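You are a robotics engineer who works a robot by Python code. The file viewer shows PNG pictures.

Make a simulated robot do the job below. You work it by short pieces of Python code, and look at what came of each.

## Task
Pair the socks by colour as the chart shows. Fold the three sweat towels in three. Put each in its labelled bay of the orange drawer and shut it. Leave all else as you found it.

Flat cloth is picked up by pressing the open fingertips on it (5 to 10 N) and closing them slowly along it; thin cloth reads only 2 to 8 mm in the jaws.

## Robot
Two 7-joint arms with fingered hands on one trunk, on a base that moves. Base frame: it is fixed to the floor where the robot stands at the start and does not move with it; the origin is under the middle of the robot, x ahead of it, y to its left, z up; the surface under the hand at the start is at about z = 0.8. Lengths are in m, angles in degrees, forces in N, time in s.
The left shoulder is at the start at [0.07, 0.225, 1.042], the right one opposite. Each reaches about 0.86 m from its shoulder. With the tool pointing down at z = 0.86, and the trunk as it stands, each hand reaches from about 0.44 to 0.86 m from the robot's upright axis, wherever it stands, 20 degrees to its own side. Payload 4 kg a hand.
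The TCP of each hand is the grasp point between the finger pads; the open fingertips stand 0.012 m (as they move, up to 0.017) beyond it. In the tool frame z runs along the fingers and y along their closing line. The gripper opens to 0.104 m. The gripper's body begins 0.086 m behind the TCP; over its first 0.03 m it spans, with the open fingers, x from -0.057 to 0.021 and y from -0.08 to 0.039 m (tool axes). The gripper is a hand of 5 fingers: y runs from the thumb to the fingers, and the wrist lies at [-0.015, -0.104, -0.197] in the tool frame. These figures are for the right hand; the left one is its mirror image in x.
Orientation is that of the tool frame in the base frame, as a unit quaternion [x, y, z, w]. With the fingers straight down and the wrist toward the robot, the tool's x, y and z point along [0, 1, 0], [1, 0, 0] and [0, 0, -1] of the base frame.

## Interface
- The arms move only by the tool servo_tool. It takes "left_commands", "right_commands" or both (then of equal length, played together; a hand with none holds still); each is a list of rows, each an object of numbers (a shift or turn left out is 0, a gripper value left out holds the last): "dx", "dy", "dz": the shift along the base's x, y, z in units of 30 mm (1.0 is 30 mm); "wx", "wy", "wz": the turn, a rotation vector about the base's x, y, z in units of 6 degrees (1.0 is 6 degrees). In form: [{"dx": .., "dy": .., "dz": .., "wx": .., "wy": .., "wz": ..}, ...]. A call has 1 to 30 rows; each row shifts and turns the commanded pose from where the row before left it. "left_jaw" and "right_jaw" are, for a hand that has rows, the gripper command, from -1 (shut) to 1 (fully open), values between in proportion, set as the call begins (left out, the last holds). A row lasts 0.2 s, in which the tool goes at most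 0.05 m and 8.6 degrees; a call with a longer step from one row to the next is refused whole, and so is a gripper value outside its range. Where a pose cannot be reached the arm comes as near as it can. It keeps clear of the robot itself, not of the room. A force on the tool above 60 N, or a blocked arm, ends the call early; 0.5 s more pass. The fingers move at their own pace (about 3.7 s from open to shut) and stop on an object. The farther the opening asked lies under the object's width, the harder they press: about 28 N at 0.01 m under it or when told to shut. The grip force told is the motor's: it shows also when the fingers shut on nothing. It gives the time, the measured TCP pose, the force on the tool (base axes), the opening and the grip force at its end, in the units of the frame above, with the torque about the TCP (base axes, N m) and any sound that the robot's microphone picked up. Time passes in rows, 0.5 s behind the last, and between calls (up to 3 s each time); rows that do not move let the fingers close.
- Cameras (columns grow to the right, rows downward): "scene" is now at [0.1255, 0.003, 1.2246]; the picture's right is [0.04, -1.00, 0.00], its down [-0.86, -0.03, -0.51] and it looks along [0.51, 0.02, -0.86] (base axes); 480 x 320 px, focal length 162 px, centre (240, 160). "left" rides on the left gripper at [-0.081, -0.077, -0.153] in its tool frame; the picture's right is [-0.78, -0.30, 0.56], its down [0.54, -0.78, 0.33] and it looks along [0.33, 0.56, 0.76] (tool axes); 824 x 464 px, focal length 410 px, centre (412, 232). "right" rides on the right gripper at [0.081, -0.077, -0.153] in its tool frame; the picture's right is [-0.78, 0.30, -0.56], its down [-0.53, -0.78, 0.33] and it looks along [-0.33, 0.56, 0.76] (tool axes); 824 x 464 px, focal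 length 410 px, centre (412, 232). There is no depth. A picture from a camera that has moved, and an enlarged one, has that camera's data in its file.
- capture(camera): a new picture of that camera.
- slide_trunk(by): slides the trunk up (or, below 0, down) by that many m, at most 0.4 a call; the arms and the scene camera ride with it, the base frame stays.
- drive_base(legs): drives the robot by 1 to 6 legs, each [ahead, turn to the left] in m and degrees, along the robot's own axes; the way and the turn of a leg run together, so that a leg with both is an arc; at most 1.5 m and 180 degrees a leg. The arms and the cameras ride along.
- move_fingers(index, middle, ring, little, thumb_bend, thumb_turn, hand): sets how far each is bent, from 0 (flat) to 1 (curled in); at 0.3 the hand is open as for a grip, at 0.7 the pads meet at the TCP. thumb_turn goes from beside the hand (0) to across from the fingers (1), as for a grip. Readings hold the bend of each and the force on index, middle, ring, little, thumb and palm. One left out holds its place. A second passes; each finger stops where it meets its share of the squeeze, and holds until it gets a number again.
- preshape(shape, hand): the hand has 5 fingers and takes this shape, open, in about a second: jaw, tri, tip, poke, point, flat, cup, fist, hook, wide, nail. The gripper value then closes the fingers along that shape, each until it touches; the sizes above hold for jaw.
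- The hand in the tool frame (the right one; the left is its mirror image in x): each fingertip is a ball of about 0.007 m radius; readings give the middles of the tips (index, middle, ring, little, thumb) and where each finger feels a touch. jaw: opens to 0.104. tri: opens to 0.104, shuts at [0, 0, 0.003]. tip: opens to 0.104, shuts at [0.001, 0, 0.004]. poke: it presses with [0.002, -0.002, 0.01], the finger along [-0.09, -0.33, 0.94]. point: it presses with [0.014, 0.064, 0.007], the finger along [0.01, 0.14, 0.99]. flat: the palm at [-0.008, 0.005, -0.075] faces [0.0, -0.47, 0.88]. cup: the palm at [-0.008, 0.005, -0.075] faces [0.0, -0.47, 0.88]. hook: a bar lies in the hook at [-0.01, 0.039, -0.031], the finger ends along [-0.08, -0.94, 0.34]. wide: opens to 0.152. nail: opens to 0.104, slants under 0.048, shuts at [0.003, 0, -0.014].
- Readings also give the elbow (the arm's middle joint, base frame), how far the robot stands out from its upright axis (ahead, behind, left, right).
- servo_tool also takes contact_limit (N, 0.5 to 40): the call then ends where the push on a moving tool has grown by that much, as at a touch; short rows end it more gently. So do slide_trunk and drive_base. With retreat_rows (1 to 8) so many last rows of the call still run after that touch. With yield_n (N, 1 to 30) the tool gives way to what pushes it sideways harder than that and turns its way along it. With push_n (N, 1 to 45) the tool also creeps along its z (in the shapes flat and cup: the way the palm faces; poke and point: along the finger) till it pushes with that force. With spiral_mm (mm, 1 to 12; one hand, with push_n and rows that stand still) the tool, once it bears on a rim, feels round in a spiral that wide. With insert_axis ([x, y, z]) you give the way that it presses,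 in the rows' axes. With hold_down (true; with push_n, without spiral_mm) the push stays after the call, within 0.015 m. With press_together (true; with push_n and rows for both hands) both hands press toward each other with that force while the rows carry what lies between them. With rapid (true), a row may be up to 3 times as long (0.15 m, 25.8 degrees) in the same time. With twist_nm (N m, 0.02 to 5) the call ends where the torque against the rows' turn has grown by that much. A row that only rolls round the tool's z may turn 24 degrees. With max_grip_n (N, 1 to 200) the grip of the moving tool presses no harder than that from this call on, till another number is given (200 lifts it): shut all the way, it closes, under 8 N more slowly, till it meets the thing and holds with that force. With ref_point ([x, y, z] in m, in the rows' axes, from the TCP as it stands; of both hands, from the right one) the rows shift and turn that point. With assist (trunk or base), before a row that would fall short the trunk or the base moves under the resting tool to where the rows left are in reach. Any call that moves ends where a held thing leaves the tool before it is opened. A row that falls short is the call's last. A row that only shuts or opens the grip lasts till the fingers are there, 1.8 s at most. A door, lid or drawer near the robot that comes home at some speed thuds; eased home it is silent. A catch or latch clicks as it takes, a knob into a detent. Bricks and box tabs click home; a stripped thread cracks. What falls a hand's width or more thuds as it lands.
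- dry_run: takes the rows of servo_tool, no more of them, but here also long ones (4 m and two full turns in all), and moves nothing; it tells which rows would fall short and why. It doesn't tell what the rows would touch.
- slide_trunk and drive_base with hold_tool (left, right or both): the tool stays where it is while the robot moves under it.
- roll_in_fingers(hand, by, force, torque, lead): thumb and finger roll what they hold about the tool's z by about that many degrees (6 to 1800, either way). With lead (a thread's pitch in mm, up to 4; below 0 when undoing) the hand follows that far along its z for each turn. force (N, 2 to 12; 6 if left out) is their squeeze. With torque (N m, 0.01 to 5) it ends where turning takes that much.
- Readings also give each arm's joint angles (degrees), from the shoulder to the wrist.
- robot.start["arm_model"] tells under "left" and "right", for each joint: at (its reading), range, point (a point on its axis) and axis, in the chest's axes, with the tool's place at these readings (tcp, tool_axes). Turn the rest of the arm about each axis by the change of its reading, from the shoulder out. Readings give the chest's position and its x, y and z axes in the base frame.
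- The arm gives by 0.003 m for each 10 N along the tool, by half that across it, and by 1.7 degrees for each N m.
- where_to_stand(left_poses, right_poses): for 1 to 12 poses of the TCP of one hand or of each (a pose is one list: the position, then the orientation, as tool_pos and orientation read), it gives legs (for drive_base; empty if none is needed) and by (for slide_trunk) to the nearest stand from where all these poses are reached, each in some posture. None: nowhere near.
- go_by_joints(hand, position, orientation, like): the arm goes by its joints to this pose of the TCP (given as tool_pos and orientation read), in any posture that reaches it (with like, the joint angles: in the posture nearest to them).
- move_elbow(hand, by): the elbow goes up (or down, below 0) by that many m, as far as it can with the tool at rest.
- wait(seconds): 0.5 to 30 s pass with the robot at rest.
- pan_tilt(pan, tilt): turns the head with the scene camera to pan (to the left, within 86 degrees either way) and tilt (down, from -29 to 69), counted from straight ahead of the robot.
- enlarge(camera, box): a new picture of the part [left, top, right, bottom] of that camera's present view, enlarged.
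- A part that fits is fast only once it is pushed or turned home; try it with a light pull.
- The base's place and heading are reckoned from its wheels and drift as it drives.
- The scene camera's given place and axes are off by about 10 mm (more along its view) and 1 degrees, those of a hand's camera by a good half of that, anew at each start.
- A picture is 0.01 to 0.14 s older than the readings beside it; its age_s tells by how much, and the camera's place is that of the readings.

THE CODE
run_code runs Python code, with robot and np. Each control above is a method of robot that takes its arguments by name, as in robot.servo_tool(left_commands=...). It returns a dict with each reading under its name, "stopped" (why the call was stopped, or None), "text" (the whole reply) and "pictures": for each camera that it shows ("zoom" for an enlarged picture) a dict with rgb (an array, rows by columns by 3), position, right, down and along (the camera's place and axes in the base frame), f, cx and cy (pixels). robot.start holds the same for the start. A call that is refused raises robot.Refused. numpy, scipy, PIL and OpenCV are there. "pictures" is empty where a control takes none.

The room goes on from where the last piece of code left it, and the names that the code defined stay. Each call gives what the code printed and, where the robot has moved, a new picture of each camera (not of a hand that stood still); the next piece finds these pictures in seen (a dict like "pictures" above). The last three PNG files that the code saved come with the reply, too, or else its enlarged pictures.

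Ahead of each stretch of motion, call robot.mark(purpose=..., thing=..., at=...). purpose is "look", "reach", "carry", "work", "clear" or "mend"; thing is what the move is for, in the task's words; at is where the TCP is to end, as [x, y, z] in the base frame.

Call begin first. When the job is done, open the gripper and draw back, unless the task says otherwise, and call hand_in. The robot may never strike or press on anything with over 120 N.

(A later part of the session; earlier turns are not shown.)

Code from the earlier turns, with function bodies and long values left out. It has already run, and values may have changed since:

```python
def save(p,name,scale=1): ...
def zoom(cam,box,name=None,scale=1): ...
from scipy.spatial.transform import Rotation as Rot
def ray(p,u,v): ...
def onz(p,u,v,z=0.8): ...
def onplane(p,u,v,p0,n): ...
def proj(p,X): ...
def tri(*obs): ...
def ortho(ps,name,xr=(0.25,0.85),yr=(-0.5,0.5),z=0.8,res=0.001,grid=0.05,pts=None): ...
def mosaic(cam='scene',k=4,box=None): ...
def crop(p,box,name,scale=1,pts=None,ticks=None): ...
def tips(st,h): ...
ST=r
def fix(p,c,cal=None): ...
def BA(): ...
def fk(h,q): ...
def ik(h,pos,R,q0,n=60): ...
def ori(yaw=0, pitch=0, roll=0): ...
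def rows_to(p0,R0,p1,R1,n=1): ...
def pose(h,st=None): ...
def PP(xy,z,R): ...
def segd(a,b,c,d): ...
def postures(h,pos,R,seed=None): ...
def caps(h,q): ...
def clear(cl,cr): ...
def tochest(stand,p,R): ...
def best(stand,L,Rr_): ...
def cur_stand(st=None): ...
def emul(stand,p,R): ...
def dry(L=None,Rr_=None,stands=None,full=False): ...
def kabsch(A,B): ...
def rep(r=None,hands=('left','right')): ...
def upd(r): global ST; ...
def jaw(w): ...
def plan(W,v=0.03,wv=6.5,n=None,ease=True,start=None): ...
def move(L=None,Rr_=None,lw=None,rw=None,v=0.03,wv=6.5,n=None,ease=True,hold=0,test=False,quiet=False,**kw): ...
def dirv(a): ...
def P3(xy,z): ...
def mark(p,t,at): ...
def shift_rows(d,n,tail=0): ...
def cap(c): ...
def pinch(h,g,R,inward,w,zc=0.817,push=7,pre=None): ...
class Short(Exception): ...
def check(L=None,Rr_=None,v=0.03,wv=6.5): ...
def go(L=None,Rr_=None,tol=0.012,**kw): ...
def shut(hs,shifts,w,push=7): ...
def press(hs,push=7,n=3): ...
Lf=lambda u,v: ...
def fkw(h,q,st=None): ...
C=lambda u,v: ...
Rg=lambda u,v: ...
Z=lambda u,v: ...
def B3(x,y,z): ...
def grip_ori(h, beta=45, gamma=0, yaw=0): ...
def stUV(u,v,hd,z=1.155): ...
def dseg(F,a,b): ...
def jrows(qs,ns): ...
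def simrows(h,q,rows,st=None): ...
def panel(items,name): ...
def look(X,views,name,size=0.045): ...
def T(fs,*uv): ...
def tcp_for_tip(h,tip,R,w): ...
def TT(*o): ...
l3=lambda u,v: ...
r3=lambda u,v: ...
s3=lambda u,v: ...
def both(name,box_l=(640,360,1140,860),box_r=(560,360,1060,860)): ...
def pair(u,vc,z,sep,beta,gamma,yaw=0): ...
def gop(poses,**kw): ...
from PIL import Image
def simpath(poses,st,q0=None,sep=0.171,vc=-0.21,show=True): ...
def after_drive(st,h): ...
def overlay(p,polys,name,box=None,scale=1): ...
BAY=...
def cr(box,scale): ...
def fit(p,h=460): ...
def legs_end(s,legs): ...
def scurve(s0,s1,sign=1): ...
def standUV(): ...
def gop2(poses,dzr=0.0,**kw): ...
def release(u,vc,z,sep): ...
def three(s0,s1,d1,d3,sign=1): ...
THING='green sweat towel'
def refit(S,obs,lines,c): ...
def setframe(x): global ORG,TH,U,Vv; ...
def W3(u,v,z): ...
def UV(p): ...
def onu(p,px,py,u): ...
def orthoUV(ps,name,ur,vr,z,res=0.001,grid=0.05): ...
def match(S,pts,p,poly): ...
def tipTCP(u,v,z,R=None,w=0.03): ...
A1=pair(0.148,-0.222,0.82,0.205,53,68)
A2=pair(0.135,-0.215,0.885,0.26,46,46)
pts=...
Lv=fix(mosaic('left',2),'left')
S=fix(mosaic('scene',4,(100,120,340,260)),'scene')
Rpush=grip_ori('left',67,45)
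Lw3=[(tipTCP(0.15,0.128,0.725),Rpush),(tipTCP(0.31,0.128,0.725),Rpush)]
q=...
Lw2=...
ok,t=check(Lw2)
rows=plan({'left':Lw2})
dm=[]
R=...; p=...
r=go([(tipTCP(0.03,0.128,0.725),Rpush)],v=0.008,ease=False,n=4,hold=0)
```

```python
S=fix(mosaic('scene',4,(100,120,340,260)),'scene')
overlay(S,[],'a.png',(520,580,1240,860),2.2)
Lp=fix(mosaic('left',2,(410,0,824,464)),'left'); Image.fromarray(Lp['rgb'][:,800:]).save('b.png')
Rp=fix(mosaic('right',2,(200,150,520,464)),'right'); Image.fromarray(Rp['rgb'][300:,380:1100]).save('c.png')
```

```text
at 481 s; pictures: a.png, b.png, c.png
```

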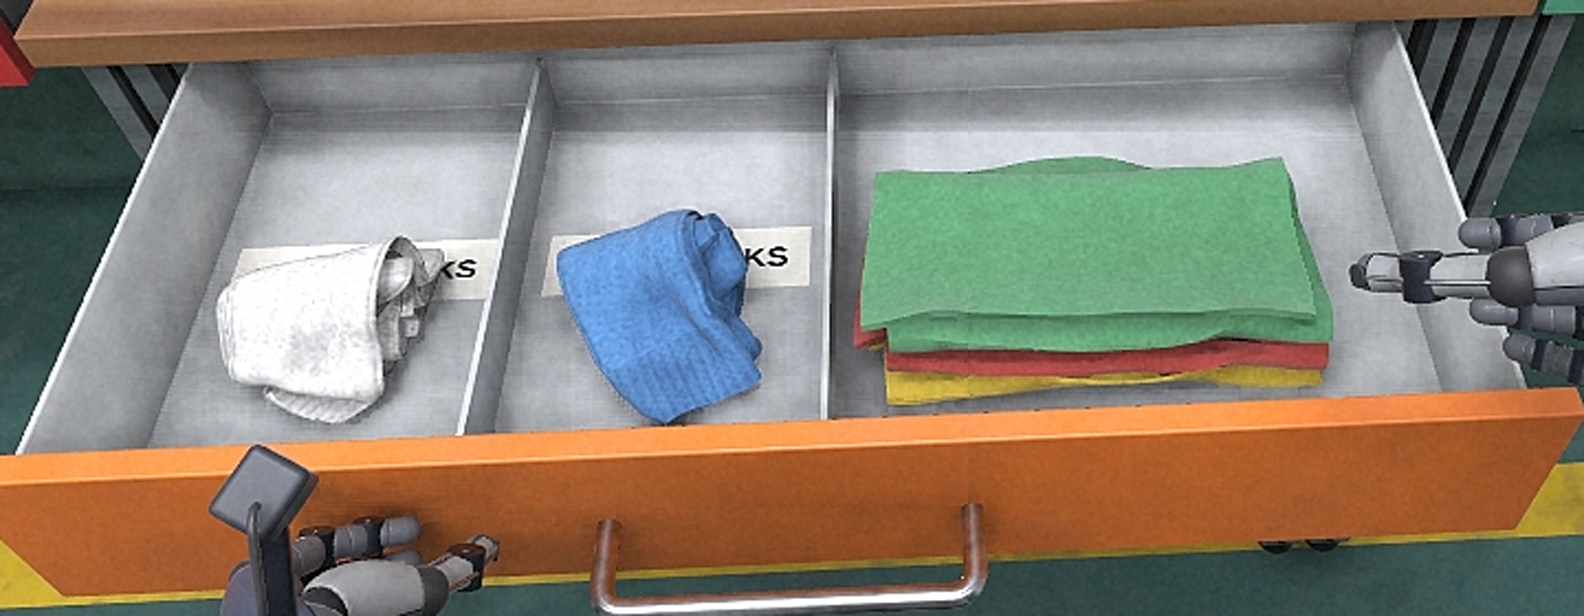

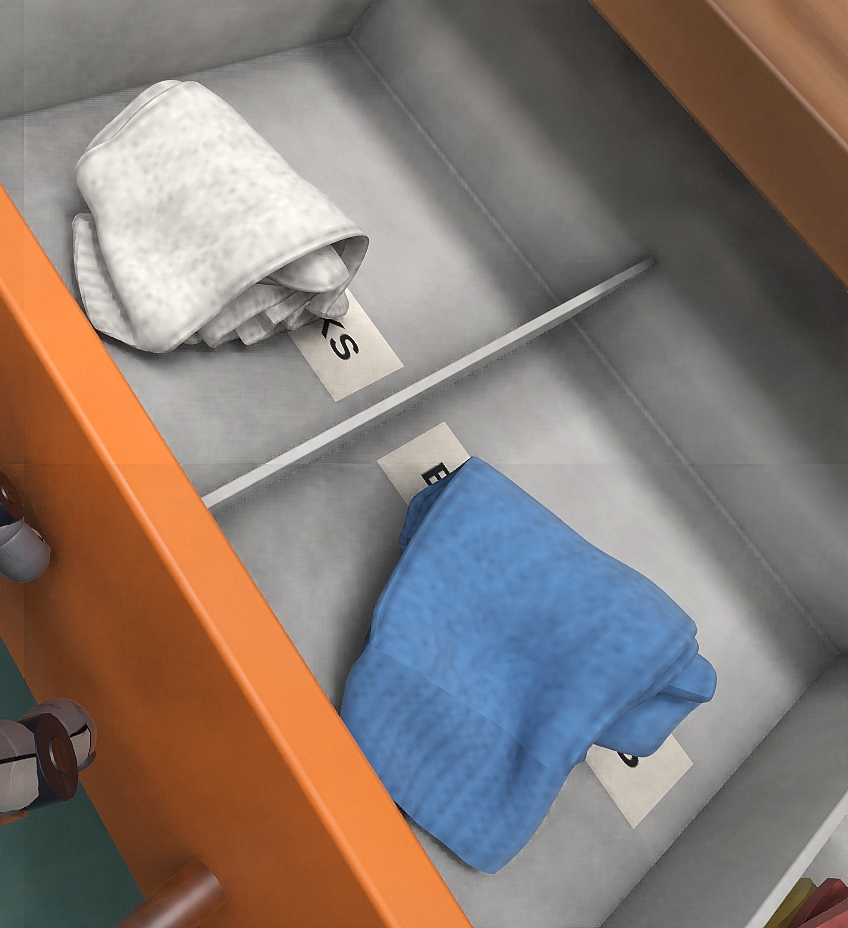

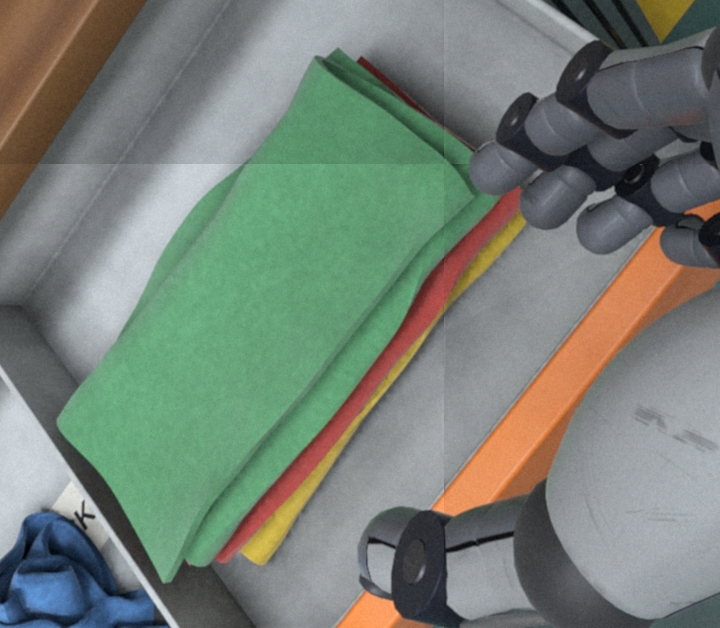

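```python
c=cr((520,580),2.2)
hw=TT((Lp,800+368,236),(S,*c(403,240))); hb=TT((Lp,800+694,625),(S,*c(692,211))); hg=TT((Rp,380+320,300+57),(S,*c(1281,158)))
print(hw,hb,hg); assert max(hw[0][2],hb[0][2],hg[0][2])<0.755
mark('work','orange drawer',tipTCP(0.303,0.128,0.725))
r=go([(tipTCP(0.275,0.128,0.725),Rpush)],v=0.014)
print(UV(tips(ST,'left')[0]).round(4))
r=move([(tipTCP(0.322,0.128,0.725),Rpush)],n=10,ease=False,contact_limit=9)
print(UV(tips(ST,'left')[0]).round(4)); print([l for l in r['text'].split('\n') if 'sound' in l or 'heard' in l or 'microphone' in l])
```

```text
([0.2212, 0.1773, 0.7068], [0.0022, 0.0022]) ([0.2271, 0.0079, 0.7143], [0.0007, 0.0007]) ([0.2468, -0.3399, 0.7187], [0.0013, 0.0013])
t 485.5 stopped: None | base [-0.4089, -0.1867, 5.2] chest z 1.1542
  left [0.2366, 0.1521, 0.7295] ypr [ 82.3 -15.9 -47.3] F [-3.4, -2.3, 1.7] w 0.0279 gf 0.1 ff [3.3, 0.1, 0.0, 0.0, 0.1, 0.0] q [26, 25, -32, 78, -3, -60, 132]
  > left_touch: [[-0.0099, 0.0246, 0.0137], -, -, -, -]
  > left joints allow a turn about the tool's z of: [60.0, -130.0]
  > stops so far: 1
[0.2756 0.1271 0.724 ]
t 487.7 stopped: stopped in row 9 (left hand): the force on the tool changed by as much as was asked; the commanded pose now lies on the row's line, as far along as the tool got | base [-0.4089, -0.1867, 5.2] chest z 1.1546
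  left [0.2644, 0.1577, 0.7296] ypr [ 82.  -15.9 -47.1] F [-6.6, 0.3, 0.2] w 0.0282 gf 0.0 ff [6.0, 0.0, 0.0, 0.1, 0.0, 0.0] q [31, 23, -33, 71, -2, -57, 131]
  > left_touch: [[-0.01, 0.0218, 0.012], -, -, -, -]
  > left joints allow a turn about the tool's z of: [60.0, -110.0]
  > heard: click
  > stops so far: 1
  > stopped in row 9 (left hand): the force on the tool changed by as much as was asked; the commanded pose now lies on the row's line, as far along as the tool got
[0.3029 0.1268 0.7258]
['heard: click']
at 488 s; pictures: scene, left
```

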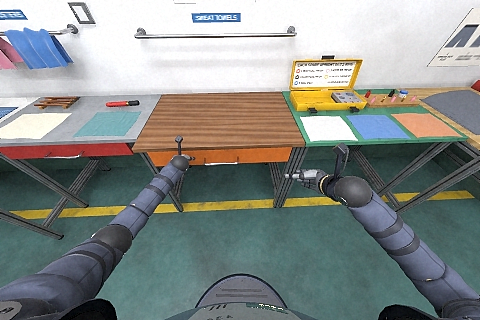

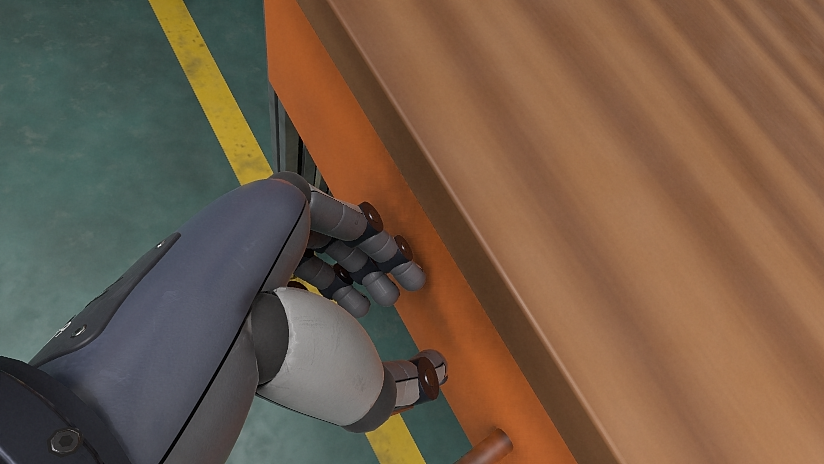

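```python
Pf=W3(0.11,0.11,0.80)
mark('clear','orange drawer',Pf)
r=go([(tipTCP(0.25,0.128,0.735),Rpush),(Pf,grip_ori('left',60,46))],lw=0.08,v=0.022)
print([l for l in r['text'].split('\n') if 'heard' in l])
S=fix(mosaic('scene',4),'scene')
overlay(S,[([(0.266,0.039,0.706),(0.266,-0.14,0.706)],(0,255,0)),([(0.30,0.385,0.801),(0.30,-0.485,0.801)],(255,0,255))],'a.png',(500,520,1260,760),2)
Image.fromarray(S['rgb'][:900]).save('b.png')
P0=robot.start['pictures']['scene']; Image.fromarray(np.asarray(P0['rgb']).astype(np.uint8)).resize((1440,960),Image.LANCZOS).save('c.png')
```

```text
t 490.3 stopped: None | base [-0.4089, -0.1867, 5.2] chest z 1.1546
  left [0.0877, 0.1299, 0.8001] ypr [ 77.  -21.2 -48.4] F [1.9, 1.1, 0.4] w 0.0821 gf 0.0 ff [0.2, 0.0, 0.1, 0.1, 0.0, 0.0] q [4, 42, -24, 120, 6, -72, 136]
  > left joints allow a turn about the tool's z of: [80.0, -90.0]
  > stops so far: 1
[]
at 490 s; pictures: scene, left, a.png, b.png, c.png
```

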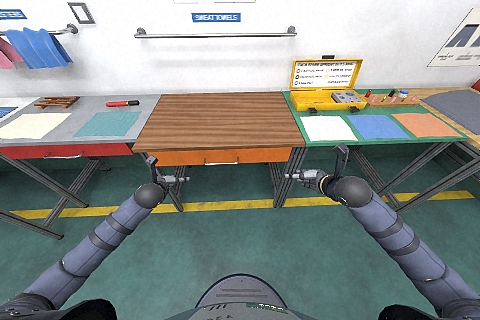

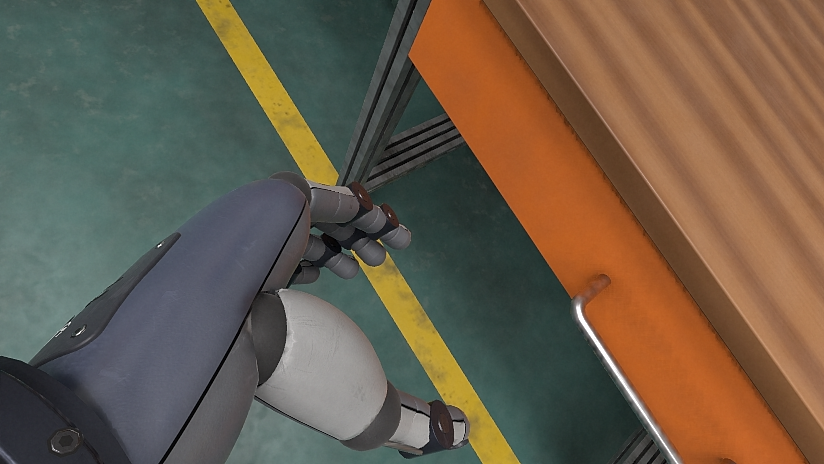

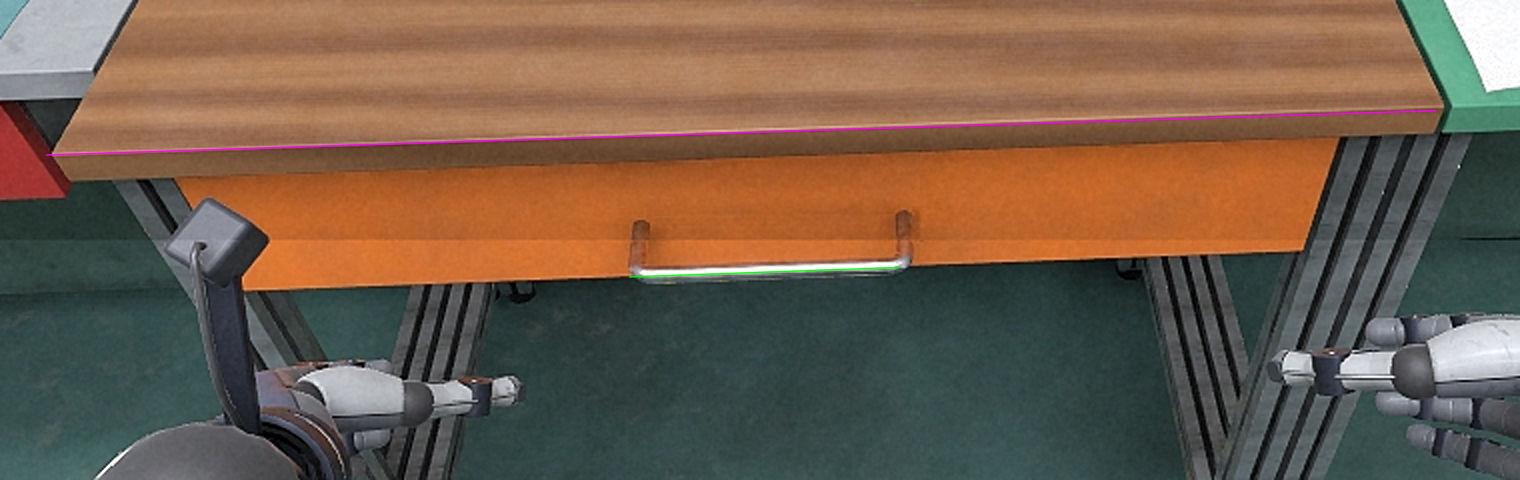

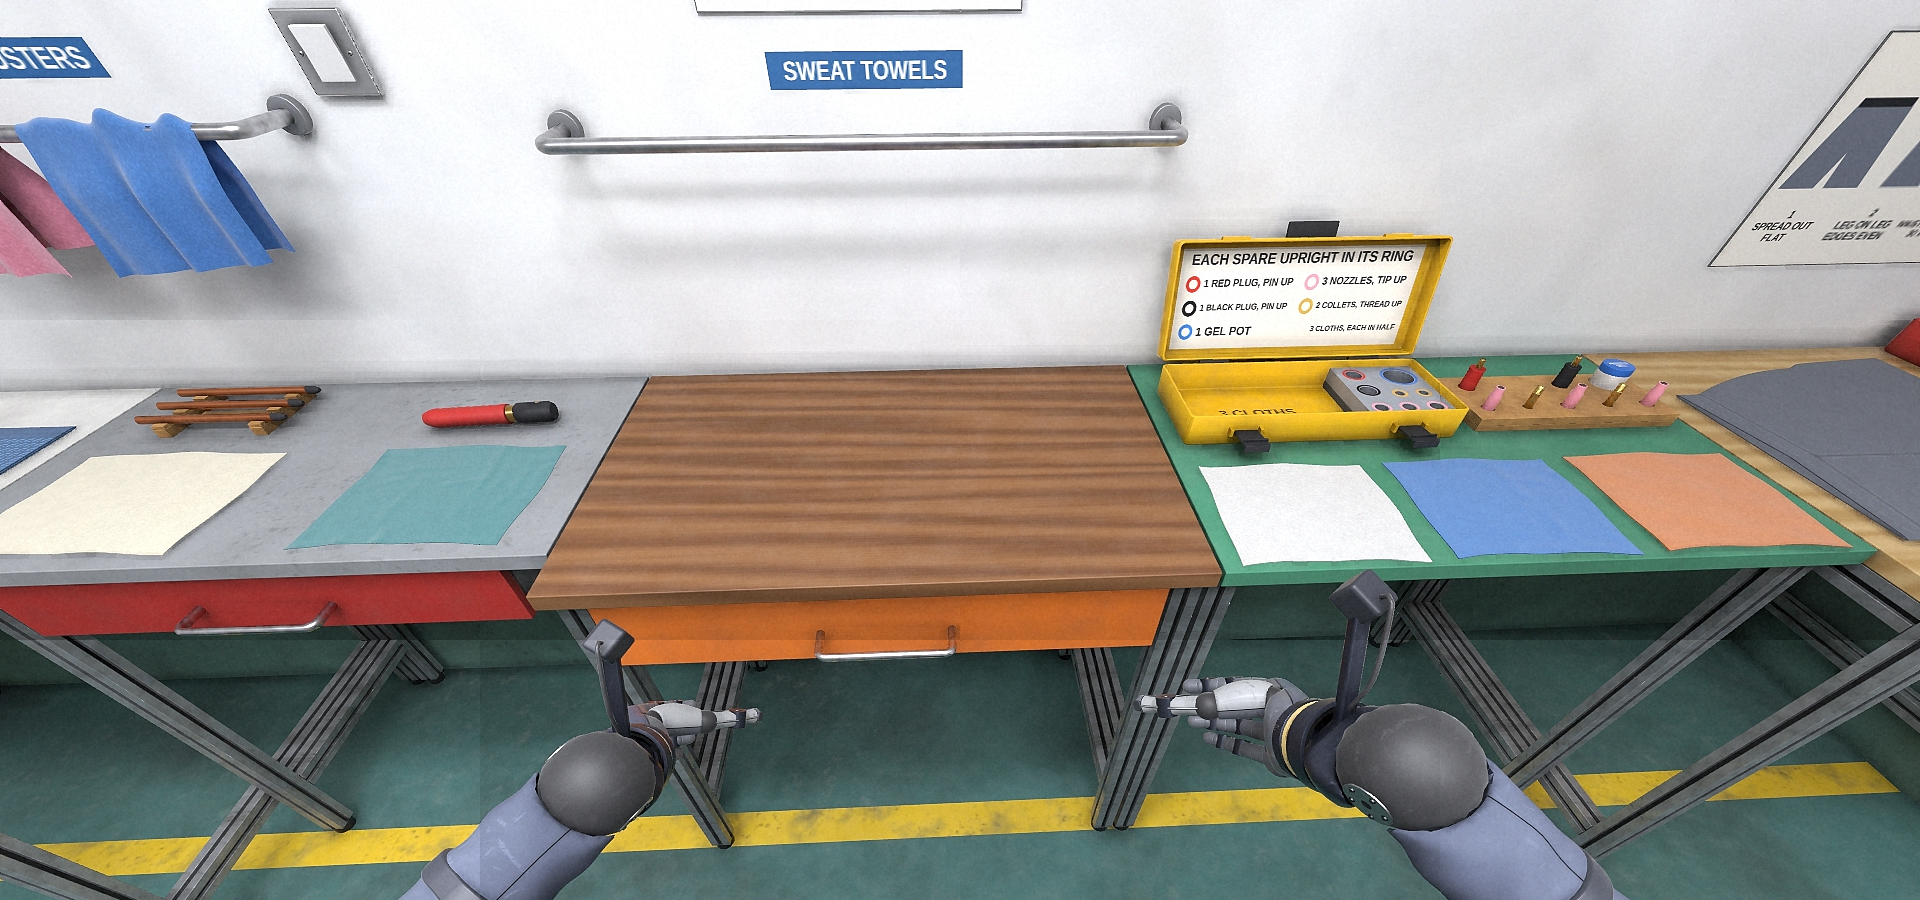

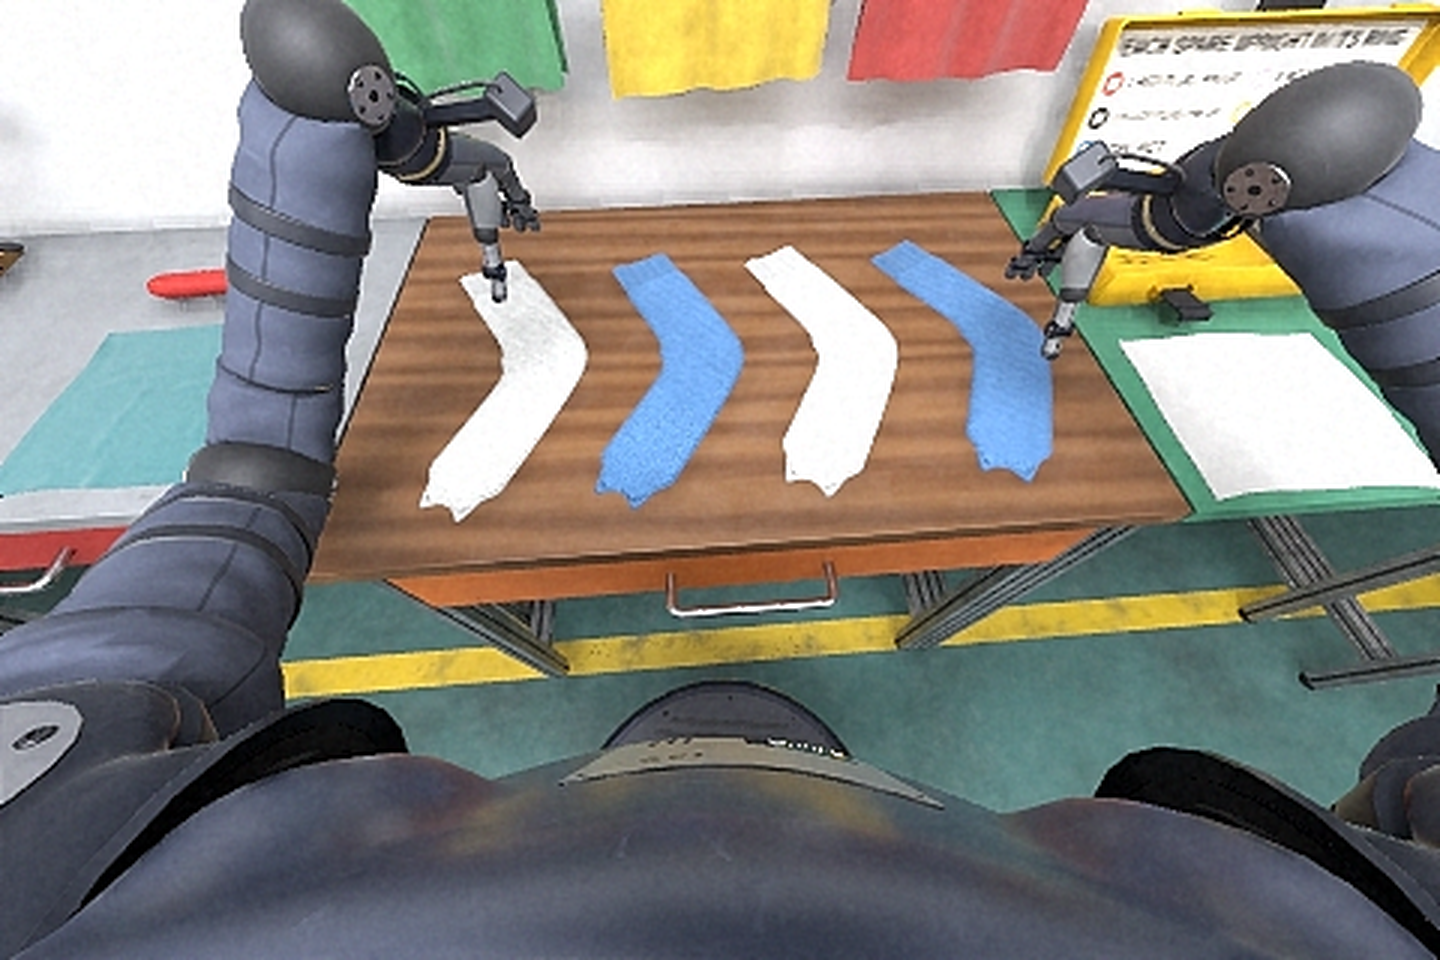

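Request:
hand_in()

```text
Handed in.
```

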